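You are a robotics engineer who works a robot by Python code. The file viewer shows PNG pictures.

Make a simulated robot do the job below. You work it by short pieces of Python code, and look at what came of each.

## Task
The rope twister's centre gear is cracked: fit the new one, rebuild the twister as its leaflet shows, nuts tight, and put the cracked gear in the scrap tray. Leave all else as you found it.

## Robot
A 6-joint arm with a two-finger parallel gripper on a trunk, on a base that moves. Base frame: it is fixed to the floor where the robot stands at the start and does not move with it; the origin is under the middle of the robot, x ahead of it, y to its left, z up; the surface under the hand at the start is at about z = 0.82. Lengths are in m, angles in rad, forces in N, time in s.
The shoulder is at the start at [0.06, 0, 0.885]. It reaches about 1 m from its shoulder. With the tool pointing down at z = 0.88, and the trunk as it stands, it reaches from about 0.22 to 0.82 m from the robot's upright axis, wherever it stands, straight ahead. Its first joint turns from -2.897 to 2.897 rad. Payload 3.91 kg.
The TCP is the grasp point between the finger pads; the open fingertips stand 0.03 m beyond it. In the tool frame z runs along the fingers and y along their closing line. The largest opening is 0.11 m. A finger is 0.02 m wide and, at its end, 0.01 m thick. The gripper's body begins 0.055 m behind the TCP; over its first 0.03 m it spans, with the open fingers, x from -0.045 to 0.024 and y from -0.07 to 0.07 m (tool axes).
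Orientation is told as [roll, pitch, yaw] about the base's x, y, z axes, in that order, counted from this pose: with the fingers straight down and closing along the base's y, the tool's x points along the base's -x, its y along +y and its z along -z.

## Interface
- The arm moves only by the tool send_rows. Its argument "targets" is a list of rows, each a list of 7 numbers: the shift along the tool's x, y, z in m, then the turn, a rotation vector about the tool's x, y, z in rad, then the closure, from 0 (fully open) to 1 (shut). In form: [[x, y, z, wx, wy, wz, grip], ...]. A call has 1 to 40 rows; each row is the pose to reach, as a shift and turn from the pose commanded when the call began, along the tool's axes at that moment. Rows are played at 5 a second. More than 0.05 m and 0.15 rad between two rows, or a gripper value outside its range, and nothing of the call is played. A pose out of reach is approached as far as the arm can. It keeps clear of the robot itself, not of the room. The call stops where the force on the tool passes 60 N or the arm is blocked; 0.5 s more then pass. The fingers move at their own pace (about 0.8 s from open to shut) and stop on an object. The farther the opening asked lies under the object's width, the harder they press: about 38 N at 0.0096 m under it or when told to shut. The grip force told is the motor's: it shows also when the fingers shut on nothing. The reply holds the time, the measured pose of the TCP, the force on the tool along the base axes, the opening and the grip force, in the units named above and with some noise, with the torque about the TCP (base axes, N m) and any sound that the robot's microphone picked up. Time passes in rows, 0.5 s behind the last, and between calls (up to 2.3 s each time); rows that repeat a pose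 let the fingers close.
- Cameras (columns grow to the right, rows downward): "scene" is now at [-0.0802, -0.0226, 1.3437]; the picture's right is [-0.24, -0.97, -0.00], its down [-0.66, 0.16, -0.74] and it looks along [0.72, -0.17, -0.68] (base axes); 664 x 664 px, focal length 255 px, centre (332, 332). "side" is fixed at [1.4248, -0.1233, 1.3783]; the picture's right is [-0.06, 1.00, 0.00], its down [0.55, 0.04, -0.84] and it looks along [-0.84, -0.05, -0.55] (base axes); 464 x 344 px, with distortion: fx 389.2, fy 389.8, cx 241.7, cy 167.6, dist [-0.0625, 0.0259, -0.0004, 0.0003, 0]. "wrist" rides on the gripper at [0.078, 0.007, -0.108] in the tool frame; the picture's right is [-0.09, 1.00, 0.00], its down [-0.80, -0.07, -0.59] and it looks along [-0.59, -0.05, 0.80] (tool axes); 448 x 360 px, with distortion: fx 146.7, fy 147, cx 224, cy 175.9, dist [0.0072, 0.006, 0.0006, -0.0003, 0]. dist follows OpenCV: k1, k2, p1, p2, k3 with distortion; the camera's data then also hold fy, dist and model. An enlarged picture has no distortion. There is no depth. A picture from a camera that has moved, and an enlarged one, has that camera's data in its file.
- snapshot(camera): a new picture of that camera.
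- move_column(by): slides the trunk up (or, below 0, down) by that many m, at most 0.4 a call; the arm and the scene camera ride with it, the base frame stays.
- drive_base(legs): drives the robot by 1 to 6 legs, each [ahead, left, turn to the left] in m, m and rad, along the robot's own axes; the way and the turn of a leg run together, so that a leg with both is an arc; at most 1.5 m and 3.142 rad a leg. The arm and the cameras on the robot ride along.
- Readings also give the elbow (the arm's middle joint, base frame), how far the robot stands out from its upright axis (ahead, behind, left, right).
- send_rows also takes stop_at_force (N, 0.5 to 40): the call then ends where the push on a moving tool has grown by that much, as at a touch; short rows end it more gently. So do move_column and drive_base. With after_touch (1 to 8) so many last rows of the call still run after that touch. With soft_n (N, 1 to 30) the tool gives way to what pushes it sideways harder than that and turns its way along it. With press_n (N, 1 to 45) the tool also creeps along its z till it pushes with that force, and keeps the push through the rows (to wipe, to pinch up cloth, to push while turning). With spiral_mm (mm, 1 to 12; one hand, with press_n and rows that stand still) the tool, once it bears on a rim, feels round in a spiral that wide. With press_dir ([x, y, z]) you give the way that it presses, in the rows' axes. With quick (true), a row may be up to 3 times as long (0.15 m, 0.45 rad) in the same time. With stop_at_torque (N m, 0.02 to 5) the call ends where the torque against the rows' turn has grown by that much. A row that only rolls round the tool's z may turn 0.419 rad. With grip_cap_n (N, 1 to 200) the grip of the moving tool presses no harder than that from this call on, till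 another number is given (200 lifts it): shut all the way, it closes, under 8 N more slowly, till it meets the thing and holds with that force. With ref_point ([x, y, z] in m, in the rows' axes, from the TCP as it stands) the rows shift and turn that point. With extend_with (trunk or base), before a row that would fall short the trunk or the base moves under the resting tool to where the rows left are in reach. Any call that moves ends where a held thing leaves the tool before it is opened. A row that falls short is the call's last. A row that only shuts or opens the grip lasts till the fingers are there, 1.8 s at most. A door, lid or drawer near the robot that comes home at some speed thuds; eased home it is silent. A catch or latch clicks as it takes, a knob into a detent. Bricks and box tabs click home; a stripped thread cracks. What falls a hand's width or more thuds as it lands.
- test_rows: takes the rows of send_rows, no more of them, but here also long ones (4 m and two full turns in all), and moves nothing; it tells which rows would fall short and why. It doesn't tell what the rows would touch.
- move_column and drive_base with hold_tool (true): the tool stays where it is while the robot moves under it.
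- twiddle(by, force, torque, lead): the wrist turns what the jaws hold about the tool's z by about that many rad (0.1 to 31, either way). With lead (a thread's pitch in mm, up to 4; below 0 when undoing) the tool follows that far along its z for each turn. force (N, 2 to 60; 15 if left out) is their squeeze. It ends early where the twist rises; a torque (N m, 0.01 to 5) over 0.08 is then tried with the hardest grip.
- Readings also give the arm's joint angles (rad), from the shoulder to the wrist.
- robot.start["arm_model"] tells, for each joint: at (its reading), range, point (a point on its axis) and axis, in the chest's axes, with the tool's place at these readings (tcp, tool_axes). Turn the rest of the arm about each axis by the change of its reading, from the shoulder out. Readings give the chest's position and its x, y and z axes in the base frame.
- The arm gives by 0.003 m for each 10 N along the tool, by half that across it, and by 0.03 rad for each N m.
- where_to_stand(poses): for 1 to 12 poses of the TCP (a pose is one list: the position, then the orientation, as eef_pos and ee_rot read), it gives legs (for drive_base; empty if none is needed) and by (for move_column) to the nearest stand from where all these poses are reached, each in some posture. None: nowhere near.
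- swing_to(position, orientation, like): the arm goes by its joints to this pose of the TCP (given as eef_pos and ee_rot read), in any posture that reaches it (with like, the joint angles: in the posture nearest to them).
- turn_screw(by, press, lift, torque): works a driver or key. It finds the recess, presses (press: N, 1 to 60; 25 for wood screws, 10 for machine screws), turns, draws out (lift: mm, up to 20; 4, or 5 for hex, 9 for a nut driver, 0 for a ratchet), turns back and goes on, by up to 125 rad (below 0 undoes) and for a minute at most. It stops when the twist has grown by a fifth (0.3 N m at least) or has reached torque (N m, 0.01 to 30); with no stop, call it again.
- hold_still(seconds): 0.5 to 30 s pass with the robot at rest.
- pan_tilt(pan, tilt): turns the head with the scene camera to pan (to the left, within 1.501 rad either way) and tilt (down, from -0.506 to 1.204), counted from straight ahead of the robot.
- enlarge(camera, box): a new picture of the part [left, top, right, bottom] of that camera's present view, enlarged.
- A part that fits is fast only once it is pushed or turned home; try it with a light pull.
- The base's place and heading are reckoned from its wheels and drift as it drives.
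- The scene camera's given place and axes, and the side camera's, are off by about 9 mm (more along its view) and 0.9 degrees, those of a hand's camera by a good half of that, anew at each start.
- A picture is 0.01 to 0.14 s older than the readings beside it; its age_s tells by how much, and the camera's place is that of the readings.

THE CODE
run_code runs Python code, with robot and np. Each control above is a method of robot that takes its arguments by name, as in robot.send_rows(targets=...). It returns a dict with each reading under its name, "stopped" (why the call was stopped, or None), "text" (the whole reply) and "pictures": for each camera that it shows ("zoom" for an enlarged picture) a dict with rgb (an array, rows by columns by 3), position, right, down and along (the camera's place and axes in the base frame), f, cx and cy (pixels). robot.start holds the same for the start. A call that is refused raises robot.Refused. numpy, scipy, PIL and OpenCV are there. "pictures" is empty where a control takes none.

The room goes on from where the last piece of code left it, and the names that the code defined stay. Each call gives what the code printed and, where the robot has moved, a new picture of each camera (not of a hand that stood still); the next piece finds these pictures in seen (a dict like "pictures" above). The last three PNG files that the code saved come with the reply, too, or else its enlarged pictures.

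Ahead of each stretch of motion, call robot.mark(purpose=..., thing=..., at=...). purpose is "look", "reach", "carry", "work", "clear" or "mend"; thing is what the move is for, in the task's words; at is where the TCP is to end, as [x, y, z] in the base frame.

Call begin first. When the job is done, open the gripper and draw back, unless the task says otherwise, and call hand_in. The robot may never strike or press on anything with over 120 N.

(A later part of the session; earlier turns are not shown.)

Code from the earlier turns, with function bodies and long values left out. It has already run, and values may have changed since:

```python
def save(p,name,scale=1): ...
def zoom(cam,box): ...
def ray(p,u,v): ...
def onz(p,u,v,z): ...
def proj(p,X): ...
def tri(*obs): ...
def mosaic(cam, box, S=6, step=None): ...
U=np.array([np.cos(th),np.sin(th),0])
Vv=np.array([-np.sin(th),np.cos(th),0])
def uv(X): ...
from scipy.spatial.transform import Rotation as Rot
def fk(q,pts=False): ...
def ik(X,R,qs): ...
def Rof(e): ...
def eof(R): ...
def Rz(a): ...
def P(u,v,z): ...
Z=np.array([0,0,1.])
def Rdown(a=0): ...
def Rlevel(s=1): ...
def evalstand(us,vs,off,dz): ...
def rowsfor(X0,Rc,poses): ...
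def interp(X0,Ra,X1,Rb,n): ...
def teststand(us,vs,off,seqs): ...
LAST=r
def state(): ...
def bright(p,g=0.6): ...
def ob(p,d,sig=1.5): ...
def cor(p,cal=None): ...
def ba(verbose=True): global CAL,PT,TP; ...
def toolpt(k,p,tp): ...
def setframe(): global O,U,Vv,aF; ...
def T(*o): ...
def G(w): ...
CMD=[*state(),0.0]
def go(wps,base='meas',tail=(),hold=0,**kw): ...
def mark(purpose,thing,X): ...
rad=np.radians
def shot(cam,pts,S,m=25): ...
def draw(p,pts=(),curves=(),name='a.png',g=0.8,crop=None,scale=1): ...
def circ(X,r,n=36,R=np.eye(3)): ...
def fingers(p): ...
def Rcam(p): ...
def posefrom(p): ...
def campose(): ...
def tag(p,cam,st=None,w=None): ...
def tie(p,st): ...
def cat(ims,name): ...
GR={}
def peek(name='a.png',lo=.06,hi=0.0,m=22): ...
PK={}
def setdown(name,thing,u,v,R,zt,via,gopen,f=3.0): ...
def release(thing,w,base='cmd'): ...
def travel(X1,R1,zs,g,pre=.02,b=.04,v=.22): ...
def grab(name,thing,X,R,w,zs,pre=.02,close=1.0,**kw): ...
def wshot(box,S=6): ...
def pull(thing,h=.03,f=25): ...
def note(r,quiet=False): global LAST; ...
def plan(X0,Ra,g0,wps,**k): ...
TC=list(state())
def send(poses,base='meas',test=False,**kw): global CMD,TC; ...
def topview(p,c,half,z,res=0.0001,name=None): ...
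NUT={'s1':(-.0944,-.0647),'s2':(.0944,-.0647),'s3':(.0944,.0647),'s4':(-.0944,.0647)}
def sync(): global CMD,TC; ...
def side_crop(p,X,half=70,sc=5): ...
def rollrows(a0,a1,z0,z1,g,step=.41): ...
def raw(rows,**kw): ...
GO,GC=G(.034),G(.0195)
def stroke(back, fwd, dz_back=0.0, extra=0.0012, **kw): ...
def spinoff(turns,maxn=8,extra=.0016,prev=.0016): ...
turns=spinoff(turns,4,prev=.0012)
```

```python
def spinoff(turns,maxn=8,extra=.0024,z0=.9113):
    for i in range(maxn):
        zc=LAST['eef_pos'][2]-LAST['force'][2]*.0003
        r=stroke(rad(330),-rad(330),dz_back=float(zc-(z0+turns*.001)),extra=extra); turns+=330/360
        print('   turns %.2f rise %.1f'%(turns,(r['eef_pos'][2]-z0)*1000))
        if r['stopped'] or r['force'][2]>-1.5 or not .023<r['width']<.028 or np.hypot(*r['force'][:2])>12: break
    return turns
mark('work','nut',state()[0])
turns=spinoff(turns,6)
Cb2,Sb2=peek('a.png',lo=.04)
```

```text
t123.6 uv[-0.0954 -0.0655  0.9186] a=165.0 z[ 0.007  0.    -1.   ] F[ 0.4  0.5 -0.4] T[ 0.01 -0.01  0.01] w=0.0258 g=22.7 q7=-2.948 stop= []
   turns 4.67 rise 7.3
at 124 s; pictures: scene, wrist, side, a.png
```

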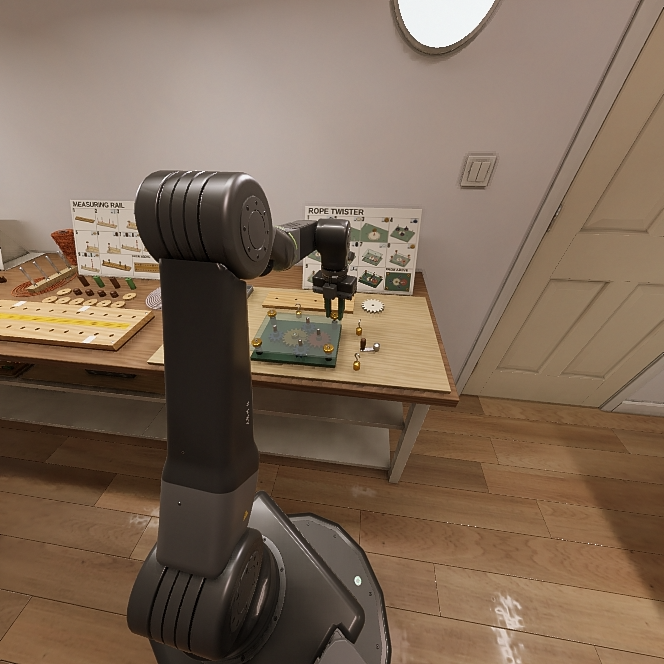

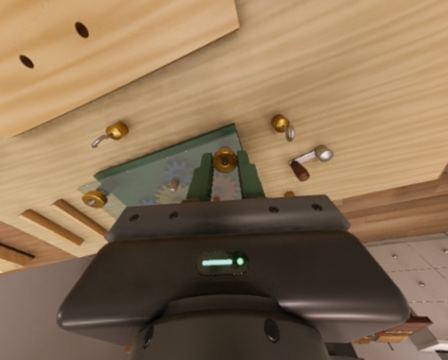

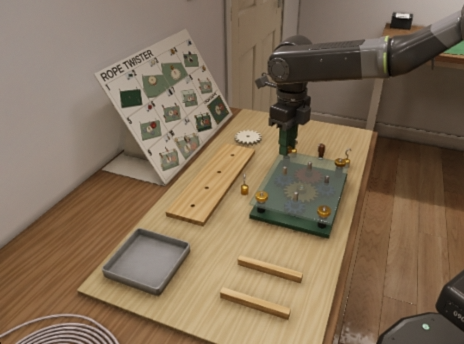

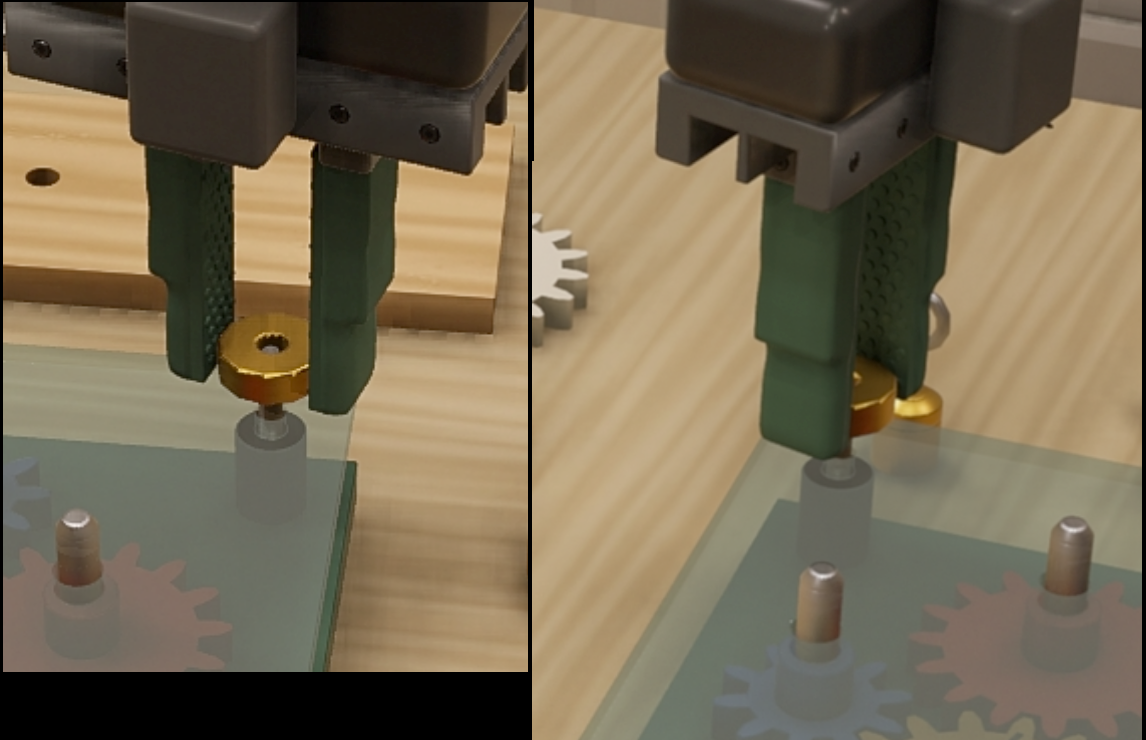

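```python
def go(wps,base='meas',tail=(),hold=0,wmax=1.5,**kw):
    X0,Rc={'meas':state(),'cmd':CMD[:2],'tc':TC}[base]
    for wm in (wmax,.65):
        poses=plan(X0,Rc,CMD[2],wps,wmax=wm)
        for g in tail: poses.append((poses[-1][0],poses[-1][1],g))
        poses+=[poses[-1]]*hold
        try: return send(poses,base,**kw)
        except robot.Refused as e:
            print('refused',e)
            if wm==.65: raise
GR['s1']=(state(),list(CMD))
def parknut(n,u,v,a,zt=.8625):
    X,R=state(); g=CMD[2]; Rn=Rdown(rad(a))
    mark('carry','nut',P(u,v,zt))
    go([(X+Z*.016,R,g,.04,.004),(X+Z*.032,R,g,.15,.012),(P(u,v,X[2]+.032),Rn,g,.2,.04),(P(u,v,zt+.007),Rn,g,.12)])
    r=go([(P(u,v,zt-.005),Rn,g,.012)],stop_at_force=3)
    PK[n]=state(); return r
r=parknut('s1',-.245,-.075,45)
Cb2,Sb2=peek('a.png',lo=.04)
```

```text
refused row 5 steps farther than a row can; nothing moved
t128.8 uv[-0.244  -0.0738  0.8695] a=44.9 z[-0.    -0.001 -1.   ] F[ 0.3 -0.1 -0.6] T[ 0.   -0.01  0.02] w=0.0258 g=22.9 q7=-1.093 stop= []
    meas-TC mm [1.  1.2 0. ] mrad [-1.  0. -2.]
t130.2 uv[-0.246  -0.0749  0.8665] a=45.0 z[-0.001  0.001 -1.   ] F[-0.5 -0.6  0. ] T[-0.01 -0.    0.02] w=0.0258 g=23.1 q7=-1.094 stop=stopped in row 4: the force on the tool changed by as much as was asked; the commanded pos []
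    meas-TC mm [-0.8  0.4  0. ] mrad [-1.  1. -2.]
at 130 s; pictures: scene, wrist, side, a.png
```

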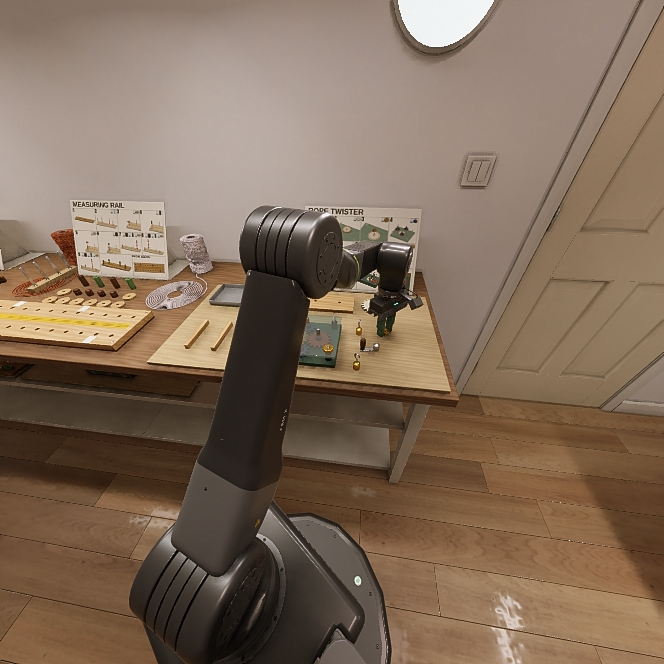

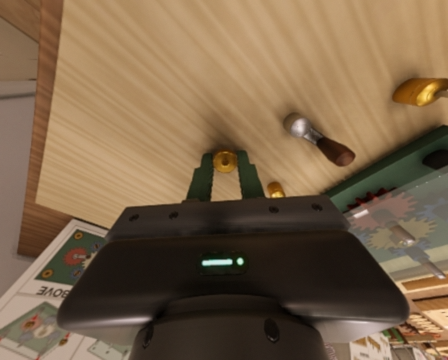

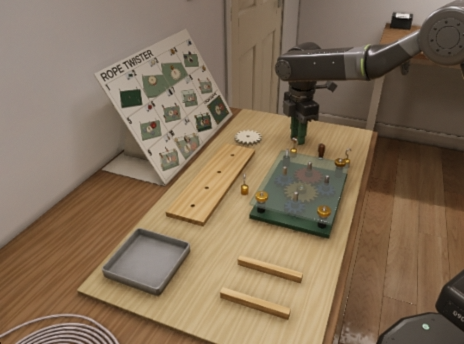

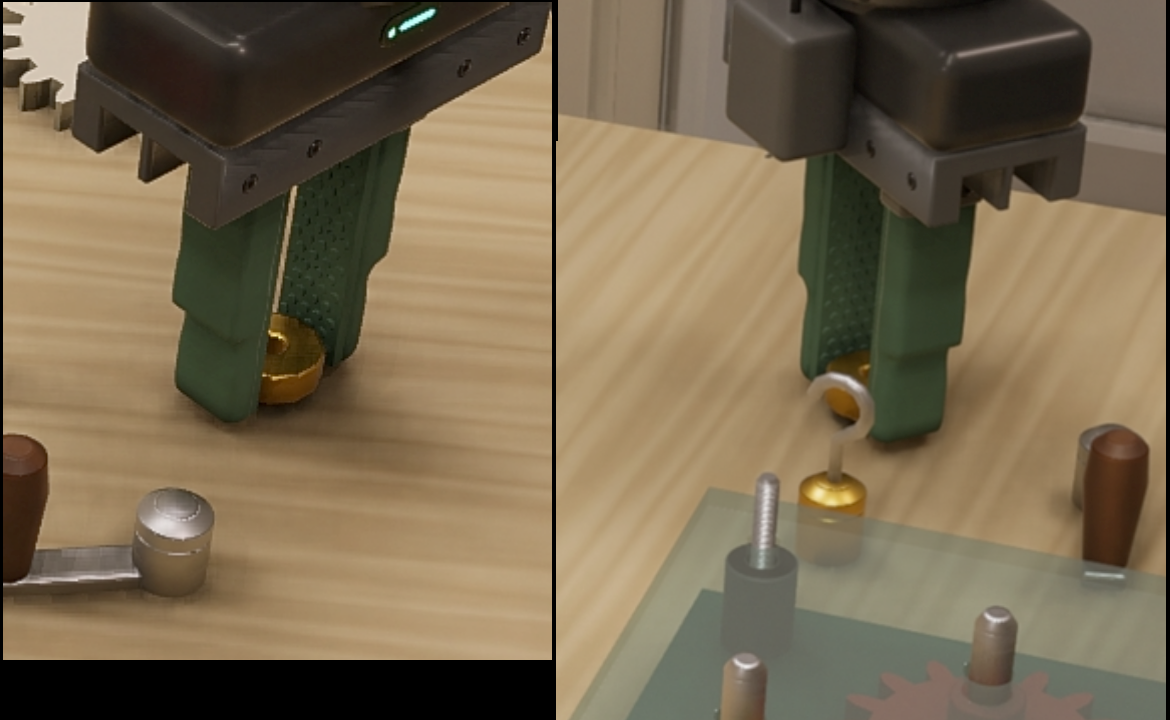

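```python
def go(wps,base='meas',tail=(),hold=0,wmax=.68,**kw):
    X0,Rc={'meas':state(),'cmd':CMD[:2],'tc':TC}[base]
    poses=plan(X0,Rc,CMD[2],wps,wmax=wmax)
    for g in tail: poses.append((poses[-1][0],poses[-1][1],g))
    poses+=[poses[-1]]*hold
    return send(poses,base,**kw)
def tonut(n,a,zs=.945):
    X=P(*NUT[n],.9115); R=Rdown(rad(a)); mark('reach','nut',X)
    go(travel(X,R,zs,G(.04),.018,b=.03))
    return go([(X,R,G(.04),.04)])
def firststroke():
    mark('work','nut',state()[0])
    tot=LAST['joint angles'][6]+2.92
    rows=[[0,0,0,0,0,0,1.]]+[[0,0,0,0,0,-t,1.] for t in(.04,.12,.25)]+rollrows(-.25,-tot,0,-tot/6.283*.001-.001,1.)
    r=raw(rows+[rows[-1]]); return tot/6.283
release('nut',.04)
tonut('s4',-45,.95)
turns=firststroke(); print(turns)
Cb2,Sb2=peek('a.png',lo=.04)
```

```text
t130.7 uv[-0.246  -0.0749  0.8667] a=45.0 z[ 0.001  0.002 -1.   ] F[-0.9  0.  -0.7] T[-0.01 -0.03  0.05] w=0.0397 g=0.0 q7=-1.094 stop= ['mean force: [0.24, 0.18, -0.2]']
    meas-TC mm [-0.8  0.4  0.2] mrad [ 1. -1. -2.]
t134.5 uv[-0.0925  0.0651  0.9284] a=-45.1 z[-0.009  0.004 -1.   ] F[ 0.1 -0.6  0.5] T[0.   0.02 0.02] w=0.0397 g=0.1 q7=0.716 stop= []
    meas-TC mm [ 1.4  0.4 -0.7] mrad [ 4.  8. -4.]
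t135.5 uv[-0.0951  0.0639  0.911 ] a=-45.2 z[ 0.002 -0.005 -1.   ] F[ 0.1 -0.9  0.2] T[0.02 0.01 0.01] w=0.0397 g=0.1 q7=0.702 stop= []
    meas-TC mm [ 0.6 -0.3 -1.2] mrad [-1.  6. -7.]
t139.1 uv[-0.0949  0.0642  0.9108] a=162.5 z[ 0.    -0.003 -1.   ] F[-0.5  2.8 -0.2] T[0.17 0.05 0.  ] w=0.0257 g=37.9 q7=-2.92 stop= []
0.5764762056342511
at 139 s; pictures: scene, wrist, side, a.png
```

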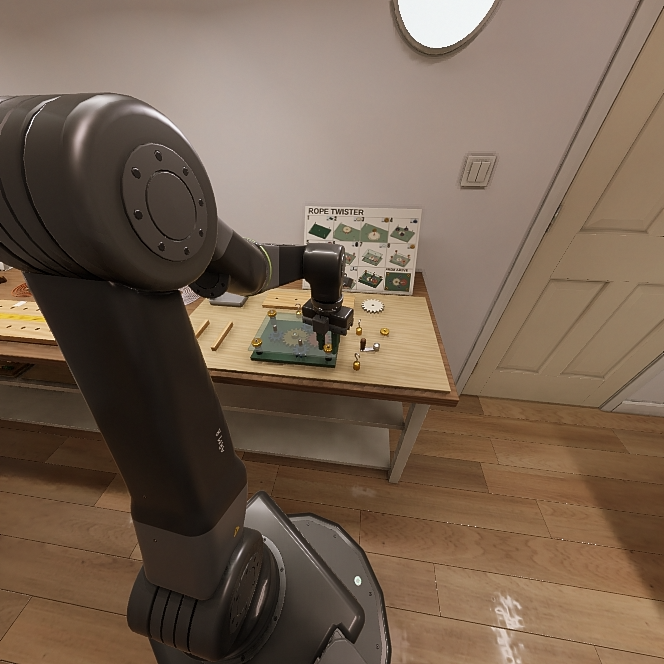

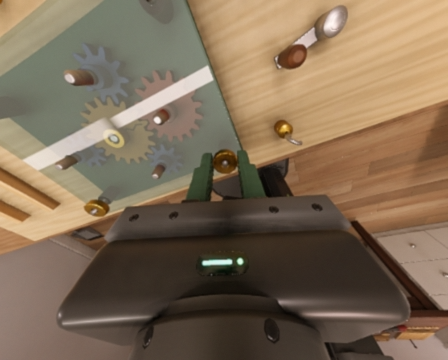

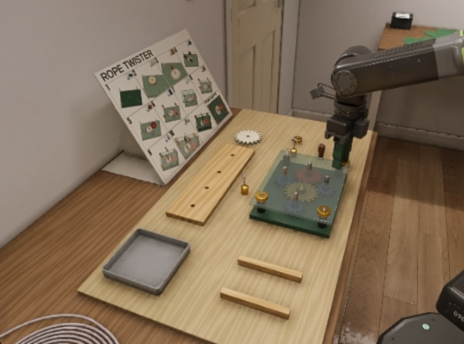

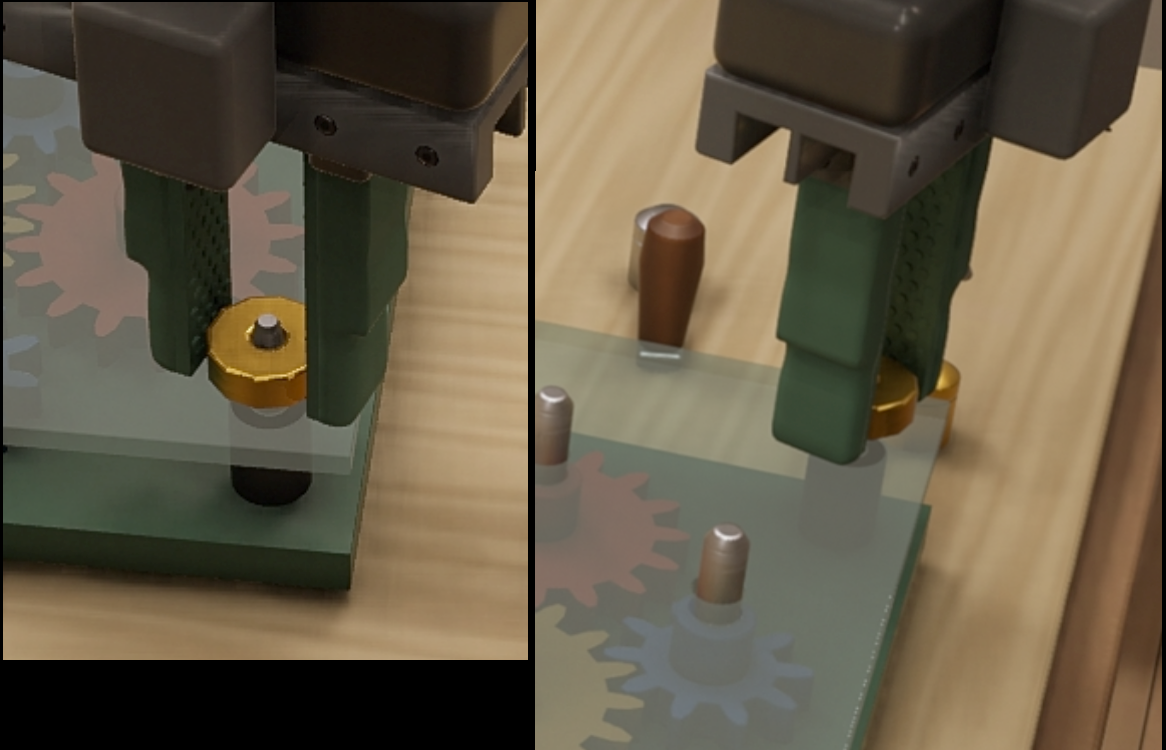

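```python
def spinoff(turns,z0=.9113,maxn=6):
    for i in range(maxn):
        last=turns+330/360>3.9
        zc=LAST['eef_pos'][2]-LAST['force'][2]*.0003
        r=stroke(rad(330),-rad(330),dz_back=float(zc-(z0+min(turns,4.2)*.001)),extra=.003 if last else .0003); turns+=330/360
        rise=(r['eef_pos'][2]-z0)*1000
        print('   turns %.2f rise %.1f'%(turns,rise))
        if r['stopped'] or not .023<r['width']<.028 or np.hypot(*r['force'][:2])>12: return turns,False
        if last and r['force'][2]>-1.8: return turns,True
    return turns,False
turns,free=spinoff(turns)
Cb2,Sb2=peek('a.png',lo=.04)
```

```text
t147.3 uv[-0.0951  0.0646  0.9138] a=162.6 z[ 0.007 -0.005 -1.   ] F[2.4 0.5 1.4] T[-0.03  0.01  0.  ] w=0.0258 g=22.4 q7=-2.927 stop= []
   turns 1.49 rise 2.5
t155.7 uv[-0.0949  0.0643  0.9154] a=162.8 z[ 0.005 -0.005 -1.   ] F[ 1.5  0.  -1.1] T[ 0.05  0.01 -0.02] w=0.0258 g=22.8 q7=-2.93 stop= []
   turns 2.41 rise 4.1
t164.2 uv[-0.0947  0.0644  0.9142] a=162.4 z[ 0.    -0.006 -1.   ] F[-1.9 -1.9 -0.9] T[-0.03  0.06 -0.01] w=0.0259 g=24.4 q7=-2.922 stop= []
   turns 3.33 rise 2.9
t172.7 uv[-0.0942  0.0642  0.9187] a=162.8 z[ 0.003 -0.005 -1.   ] F[-0.5 -0.4 -0.3] T[-0.01 -0.    0.  ] w=0.0256 g=25.5 q7=-2.93 stop= []
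   turns 4.24 rise 7.4
at 173 s; pictures: scene, wrist, side, a.png
```

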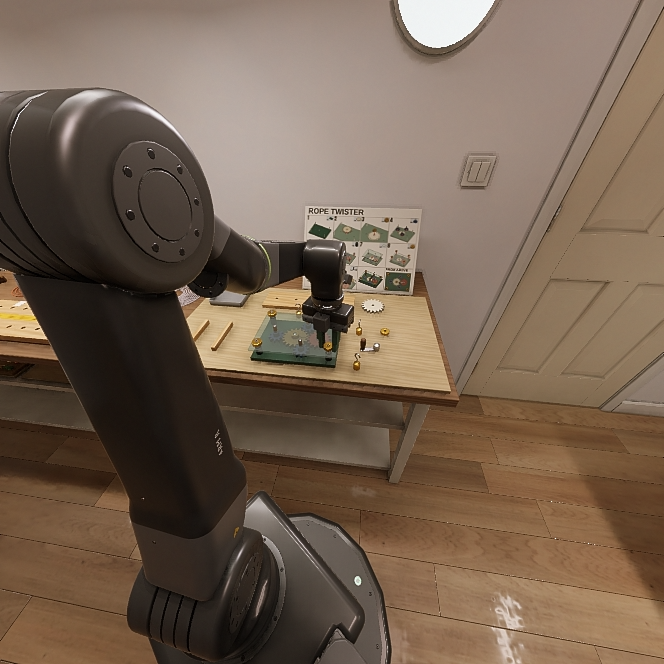

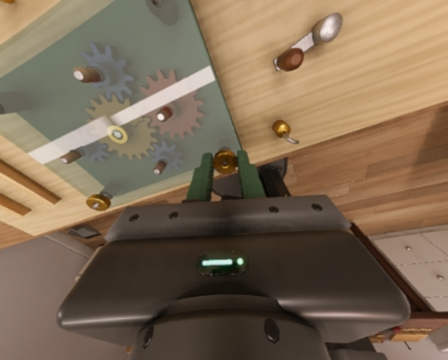

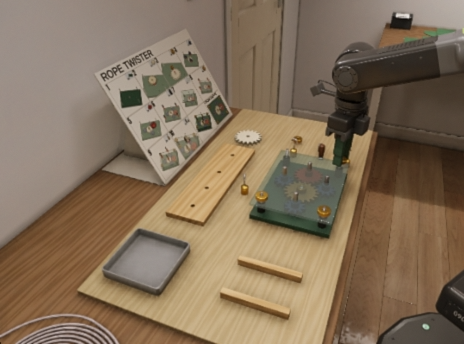

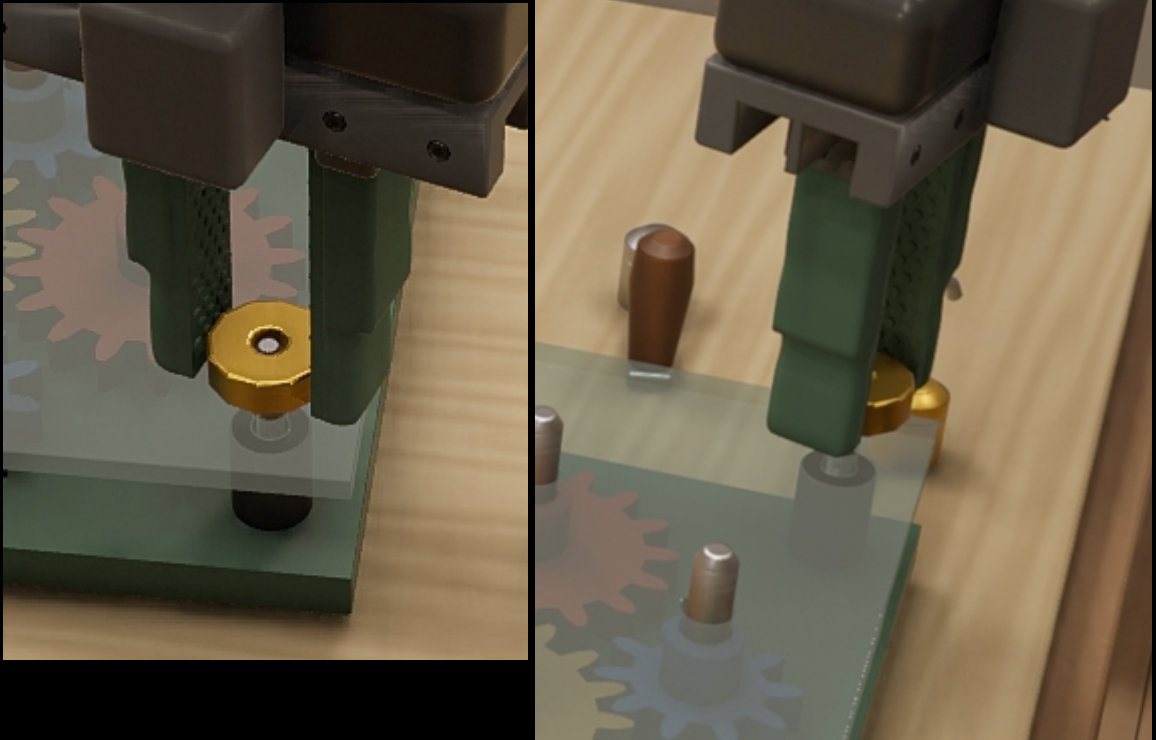

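```python
GR['s4']=(state(),list(CMD))
r=parknut('s4',-.245,.07,60,zt=.8655)
release('nut',.04)
tonut('s3',-45,.95)
turns=firststroke(); print(turns)
if not LAST['stopped']: turns,free=spinoff(turns)
Cb2,Sb2=peek('a.png',lo=.04)
```

```text
t177.4 uv[-0.2453  0.0707  0.8722] a=59.7 z[ 0.002  0.003 -1.   ] F[-0.5 -0.1 -0.5] T[-0.02  0.    0.03] w=0.0256 g=24.8 q7=-1.443 stop= []
    meas-TC mm [-0.3  0.7 -0.3] mrad [ 3. -2. -5.]
t178.9 uv[-0.2467  0.0708  0.8663] a=59.7 z[ 0.002  0.003 -1.   ] F[ 0.2 -0.  -0.5] T[-0.02 -0.02 -0.04] w=0.0256 g=24.7 q7=-1.445 stop=stopped in row 5: the force on the tool changed by as much as was asked; the commanded pos []
    meas-TC mm [-1.9  1.2 -0.1] mrad [  7.  -4. -11.]
t179.4 uv[-0.247   0.0708  0.8649] a=59.7 z[ 0.002  0.003 -1.   ] F[-0.6 -0.2 -0.3] T[ 0.   -0.01  0.02] w=0.0405 g=0.0 q7=-1.445 stop= ['mean force: [0.35, 0.02, 0.02]']
    meas-TC mm [-2.2  1.2 -1.5] mrad [  7.  -4. -11.]
t183.6 uv[0.0959 0.0679 0.9298] a=-44.5 z[-0.006 -0.003 -1.   ] F[ 0.1 -0.5 -0.8] T[-0.01 -0.01  0.03] w=0.0405 g=0.1 q7=1.127 stop= []
    meas-TC mm [-1.   0.2  0.1] mrad [ 4.  2. -3.]
t184.7 uv[0.0959 0.0623 0.9121] a=-44.9 z[ 0.005  0.001 -1.   ] F[0.2 1.  0. ] T[-0.    0.04  0.  ] w=0.0405 g=0.0 q7=1.122 stop= []
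    meas-TC mm [ 0.5 -2.1  0.7] mrad [ 5. -3. -1.]
t188.5 uv[0.095  0.0638 0.914 ] a=-173.6 z[-0.003  0.007 -1.   ] F[1.2 3.9 1.3] T[ 0.12  0.01 -0.03] w=0.0258 g=37.9 q7=-2.913 stop= []
0.6433232532229826
t197.7 uv[0.0952 0.0629 0.9121] a=-173.6 z[ 0.004  0.    -1.   ] F[ 3.8  0.1 -0.2] T[-0.06  0.03 -0.02] w=0.0257 g=22.9 q7=-2.916 stop= []
   turns 1.56 rise 0.8
t206.0 uv[0.0953 0.0637 0.9152] a=-173.1 z[ 0.007  0.002 -1.   ] F[ 3.6 -0.  -0.5] T[-0.01 -0.04 -0.04] w=0.0257 g=23.1 q7=-2.925 stop= []
   turns 2.48 rise 3.9
t214.4 uv[0.0956 0.0632 0.9146] a=-173.8 z[ 0.009 -0.005 -1.   ] F[ 4.6  0.2 -0.1] T[ 0.06  0.04 -0.02] w=0.0258 g=23.9 q7=-2.913 stop= []
   turns 3.39 rise 3.3
t222.6 uv[0.0945 0.0625 0.9182] a=-173.3 z[ 0.01  0.   -1.  ] F[ 2.   0.9 -0.6] T[-0.   -0.06 -0.01] w=0.0256 g=25.2 q7=-2.927 stop= []
   turns 4.31 rise 6.9
at 223 s; pictures: scene, wrist, side, a.png
```

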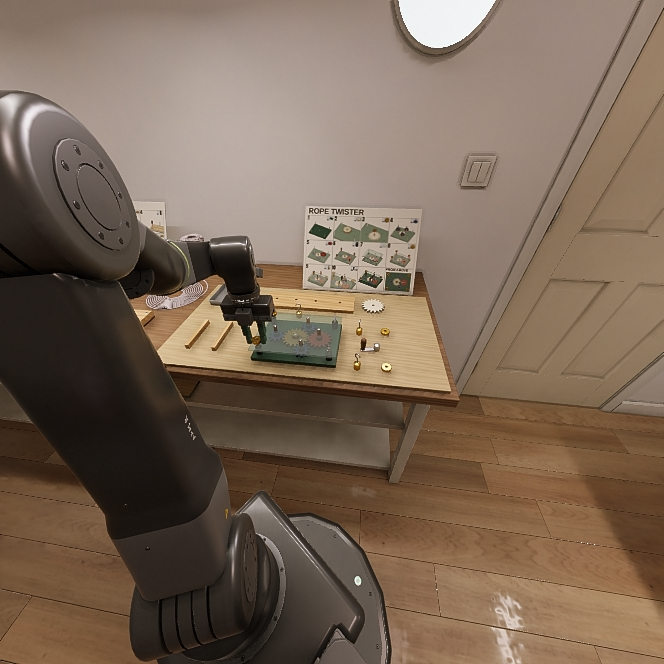

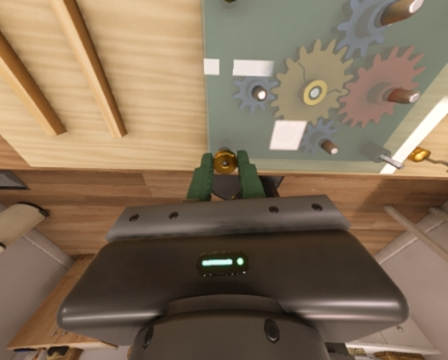

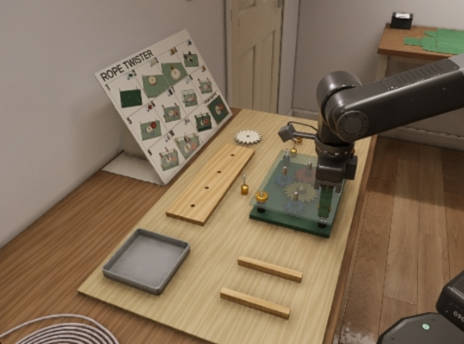

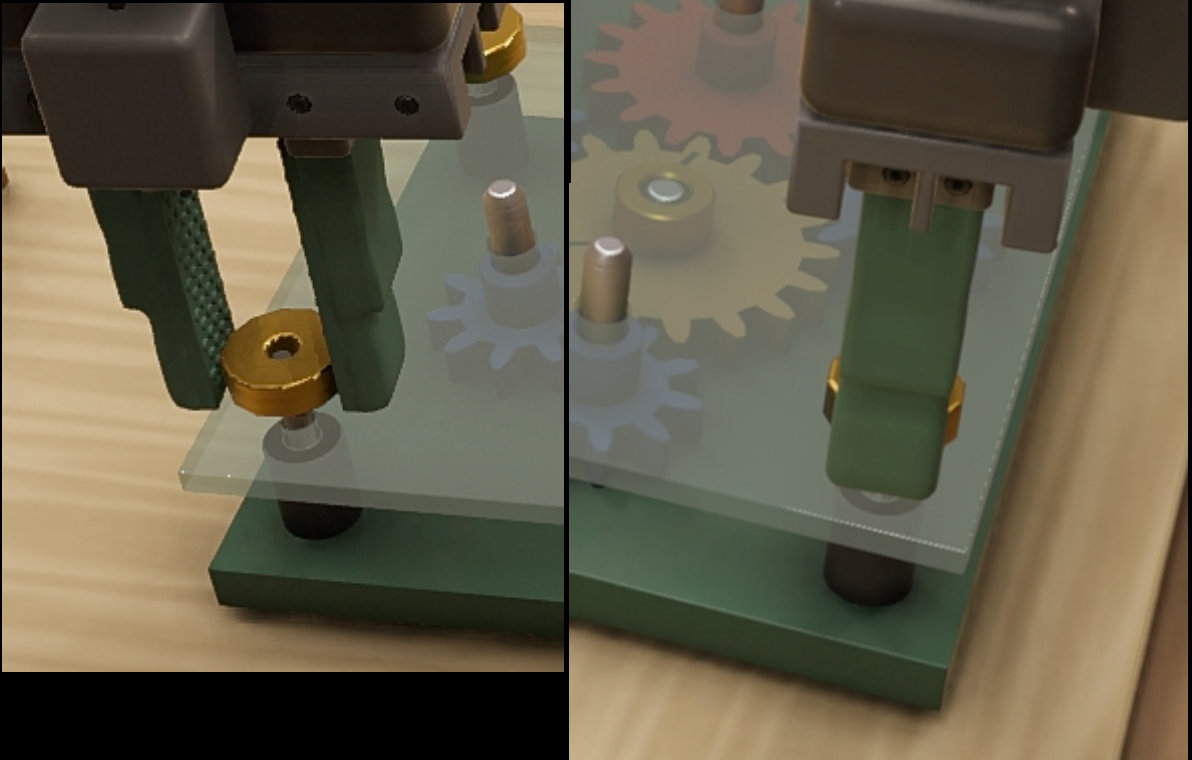

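```python
def basepose(base,k=.4):
    if base=='meas': return state()
    if base in('cmd','tc'): return TC[0],TC[1]
    X,R=state(); rv=Rot.from_matrix(R@TC[1].T).as_rotvec()
    return TC[0]+k*(X-TC[0]),Rot.from_rotvec(rv*k).as_matrix()@TC[1]
def send(poses,base='mix',test=False,**kw):
    global CMD,TC
    X0,Rc=basepose(base); rows=rowsfor(X0,Rc,poses)
    if test: print(len(rows),robot.test_rows(targets=rows)['text']); return
    r=note(robot.send_rows(targets=rows,**kw))
    TC=[poses[-1][0].copy(),poses[-1][1].copy()]
    if any(k in kw for k in('press_n','soft_n')): TC=list(state())
    elif r['stopped']:
        d=TC[0]-X0; n=np.linalg.norm(d)
        if n>1e-4: TC[0]=X0+d/n*((state()[0]-X0)@d/n)
        if np.linalg.norm(Rot.from_matrix(state()[1]@TC[1].T).as_rotvec())>.02 or np.linalg.norm(TC[0]-state()[0])>.004: TC=list(state())
    CMD=[TC[0],TC[1],poses[-1][2]]
    e=state()[0]-TC[0]; er=Rot.from_matrix(state()[1]@TC[1].T).as_rotvec(); B=np.array([U,Vv,Z])
    print('    err mm',np.round(B@e*1000,1),'mrad',np.round(B@er*1000,0))
    return r
def go(wps,base='mix',tail=(),hold=0,wmax=.68,**kw):
    X0,Rc=basepose(base)
    poses=plan(X0,Rc,CMD[2],wps,wmax=wmax)
    for g in tail: poses.append((poses[-1][0],poses[-1][1],g))
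    poses+=[poses[-1]]*hold
    return send(poses,base,**kw)
def raw(rows,**kw):
    global TC,CMD
    r=note(robot.send_rows(targets=rows,**kw)); row=np.array(rows[-1])
    TC=[TC[0]+TC[1]@row[:3],TC[1]@Rot.from_rotvec(row[3:6]).as_matrix()]
    if r['stopped'] or any(k in kw for k in('press_n','soft_n')): TC=list(state())
    CMD=[TC[0],TC[1],rows[-1][6]]; return r
GR['s3']=(state(),list(CMD))
r=parknut('s3',.165,-.128,85,zt=.8655)
release('nut',.04)
tonut('s2',-15,.945)
turns=firststroke(); print(turns)
if not LAST['stopped']: turns,free=spinoff(turns)
Cb2,Sb2=peek('a.png',lo=.04)
```

```text
t227.1 uv[ 0.1632 -0.1289  0.8723] a=84.9 z[-0.007 -0.005 -1.   ] F[ 1.   0.5 -0.3] T[-0.03 -0.03 -0.01] w=0.0256 g=24.8 q7=-1.136 stop= []
    err mm [-1.8 -0.9 -0.2] mrad [-5.  7. -2.]
t228.8 uv[ 0.1634 -0.1282  0.8651] a=84.9 z[-0.007 -0.005 -1.   ] F[-0.3 -0.9  0.8] T[-0.03 -0.03  0.  ] w=0.0256 g=25.6 q7=-1.134 stop=stopped in row 6: the force on the tool changed by as much as was asked; the commanded pos []
    err mm [-1.3 -0.1 -0.1] mrad [-5.  7. -2.]
t229.6 uv[ 0.1643 -0.1272  0.8653] a=84.9 z[-0.006 -0.004 -1.   ] F[0.1 0.  0.1] T[-0.    0.04  0.01] w=0.0404 g=0.1 q7=-1.134 stop= ['mean force: [-0.27, -0.09, 0.22]']
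    err mm [-0.5  0.9  0.1] mrad [-4.  6. -2.]
t233.5 uv[ 0.0937 -0.066   0.9298] a=-15.4 z[-0.006  0.003 -1.   ] F[-0.3  0.6  0.2] T[ 0.01  0.   -0.03] w=0.0404 g=0.0 q7=0.536 stop= []
    err mm [-0.7 -1.3  0.3] mrad [ 3.  6. -6.]
t234.5 uv[ 0.0941 -0.064   0.9113] a=-15.3 z[-0.005  0.005 -1.   ] F[ 0.2 -0.7 -0.2] T[-0.   -0.02 -0.03] w=0.0404 g=0.1 q7=0.534 stop= []
    err mm [-0.3  0.7 -0.2] mrad [ 5.  5. -4.]
t238.0 uv[ 0.0945 -0.0662  0.9119] a=-177.3 z[ 0.002 -0.009 -1.   ] F[ 1.2 -9.4 -0.7] T[-0.24 -0.01 -0.03] w=0.0253 g=38.3 q7=-2.925 stop= []
0.5497373865987585
t246.7 uv[ 0.0941 -0.0643  0.9141] a=-177.1 z[ 0.001 -0.004 -1.   ] F[ 1.5 -1.4 -0.1] T[-0.04 -0.19 -0.01] w=0.0254 g=23.1 q7=-2.927 stop= []
   turns 1.47 rise 2.8
t255.1 uv[ 0.0957 -0.0647  0.9131] a=-177.2 z[ 0.002  0.002 -1.   ] F[-0.4 -2.4  0.1] T[-0.08 -0.02  0.03] w=0.0263 g=24.4 q7=-2.927 stop= []
   turns 2.38 rise 1.8
t263.7 uv[ 0.0939 -0.0643  0.915 ] a=-177.5 z[ 0.004 -0.004 -1.   ] F[-0.  -2.5 -0.2] T[-0.03  0.06  0.  ] w=0.0256 g=25.1 q7=-2.922 stop= []
   turns 3.30 rise 3.7
t272.2 uv[ 0.0938 -0.0647  0.9183] a=-177.2 z[ 0.002  0.003 -1.   ] F[ 0.1  0.7 -0.4] T[ 0.   -0.01 -0.01] w=0.0256 g=23.0 q7=-2.927 stop= []
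   turns 4.22 rise 7.0
at 272 s; pictures: scene, wrist, side, a.png
```

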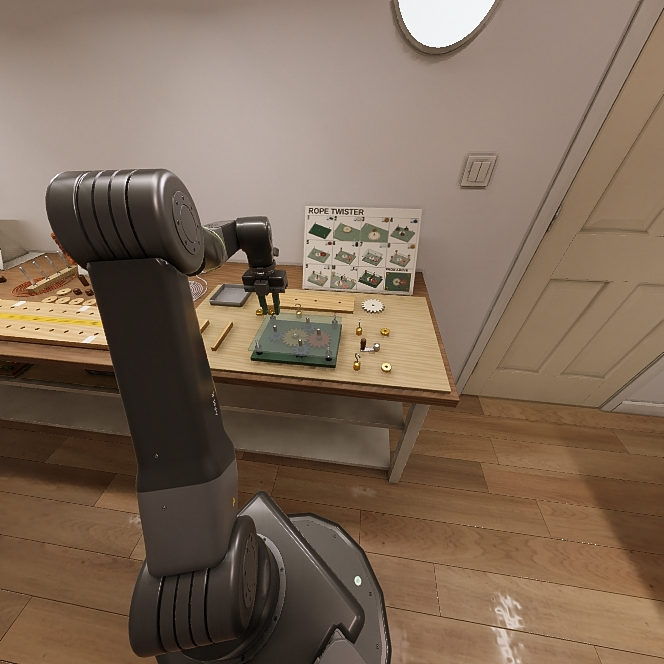

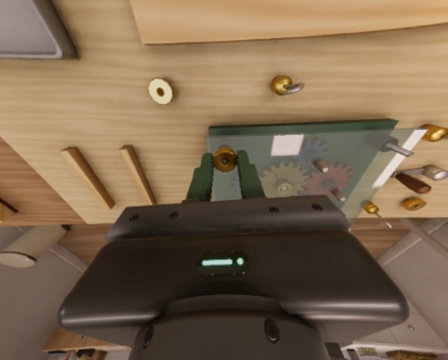

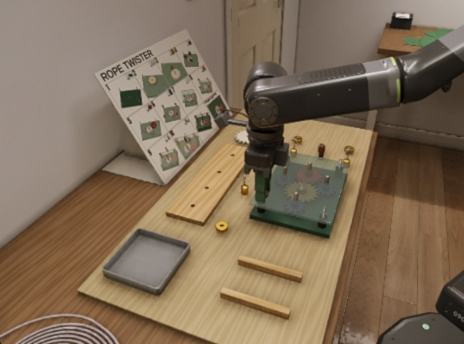

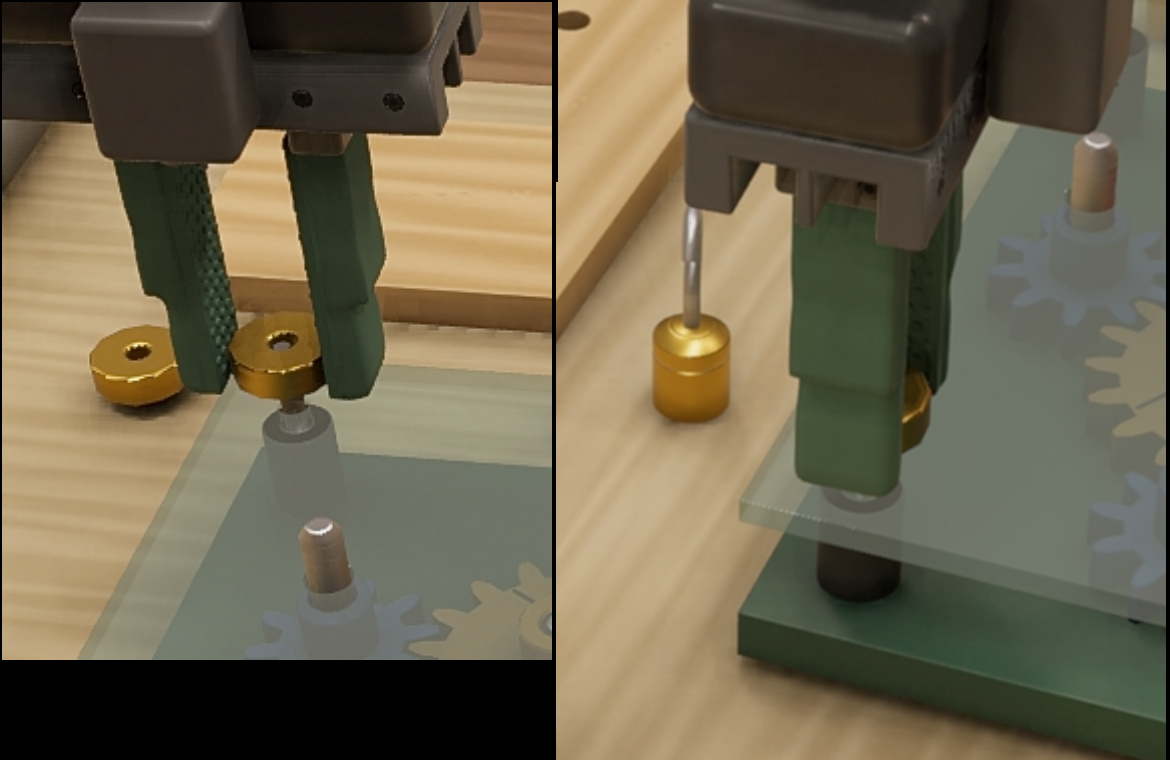

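```python
GR['s2']=(state(),list(CMD))
r=parknut('s2',.098,-.128,92,zt=.8655)
release('nut',.04)
Sr=shot('side',[P(.22,-.08,.83),P(.34,.08,.86),P(.34,-.08,.83),P(.22,.08,.86)],10,10); Cr=shot('scene',[P(.22,-.08,.83),P(.34,.12,.83),P(.34,-.08,.86),P(.22,.12,.83)],12,6)
save(Sr,'a.png'); save(Cr,'b.png')
Sp=shot('side',[P(-.12,-.09,.83),P(.12,.12,.83),P(.12,-.09,.83),P(-.12,.12,.9)],10,6); save(Sp,'c.png')
```

```text
t276.5 uv[ 0.0976 -0.1273  0.8726] a=91.9 z[ 0.001 -0.004 -1.   ] F[ 0.4 -0.1 -0.8] T[-0.01 -0.    0.01] w=0.0256 g=22.5 q7=-1.363 stop= []
    err mm [-0.4  0.7  0.1] mrad [-4. -1. -1.]
t278.0 uv[ 0.0976 -0.1273  0.8668] a=91.9 z[ 0.001 -0.002 -1.   ] F[ 1.  -0.2  0.5] T[ 0.01 -0.01  0.  ] w=0.0256 g=22.9 q7=-1.363 stop=stopped in row 5: the force on the tool changed by as much as was asked; the commanded pos []
    err mm [-0.4  0.5 -0. ] mrad [-2. -1. -1.]
t278.8 uv[ 0.0977 -0.1276  0.8667] a=91.9 z[ 0.001 -0.002 -1.   ] F[-0.2 -0.3  0.7] T[ 0.01 -0.02  0.  ] w=0.0406 g=0.0 q7=-1.363 stop= ['mean force: [0.2, 0.07, 0.26]']
    err mm [-0.2  0.3 -0.1] mrad [-2. -1. -1.]
at 279 s; pictures: scene, wrist, side, a.png, b.png, c.png
```

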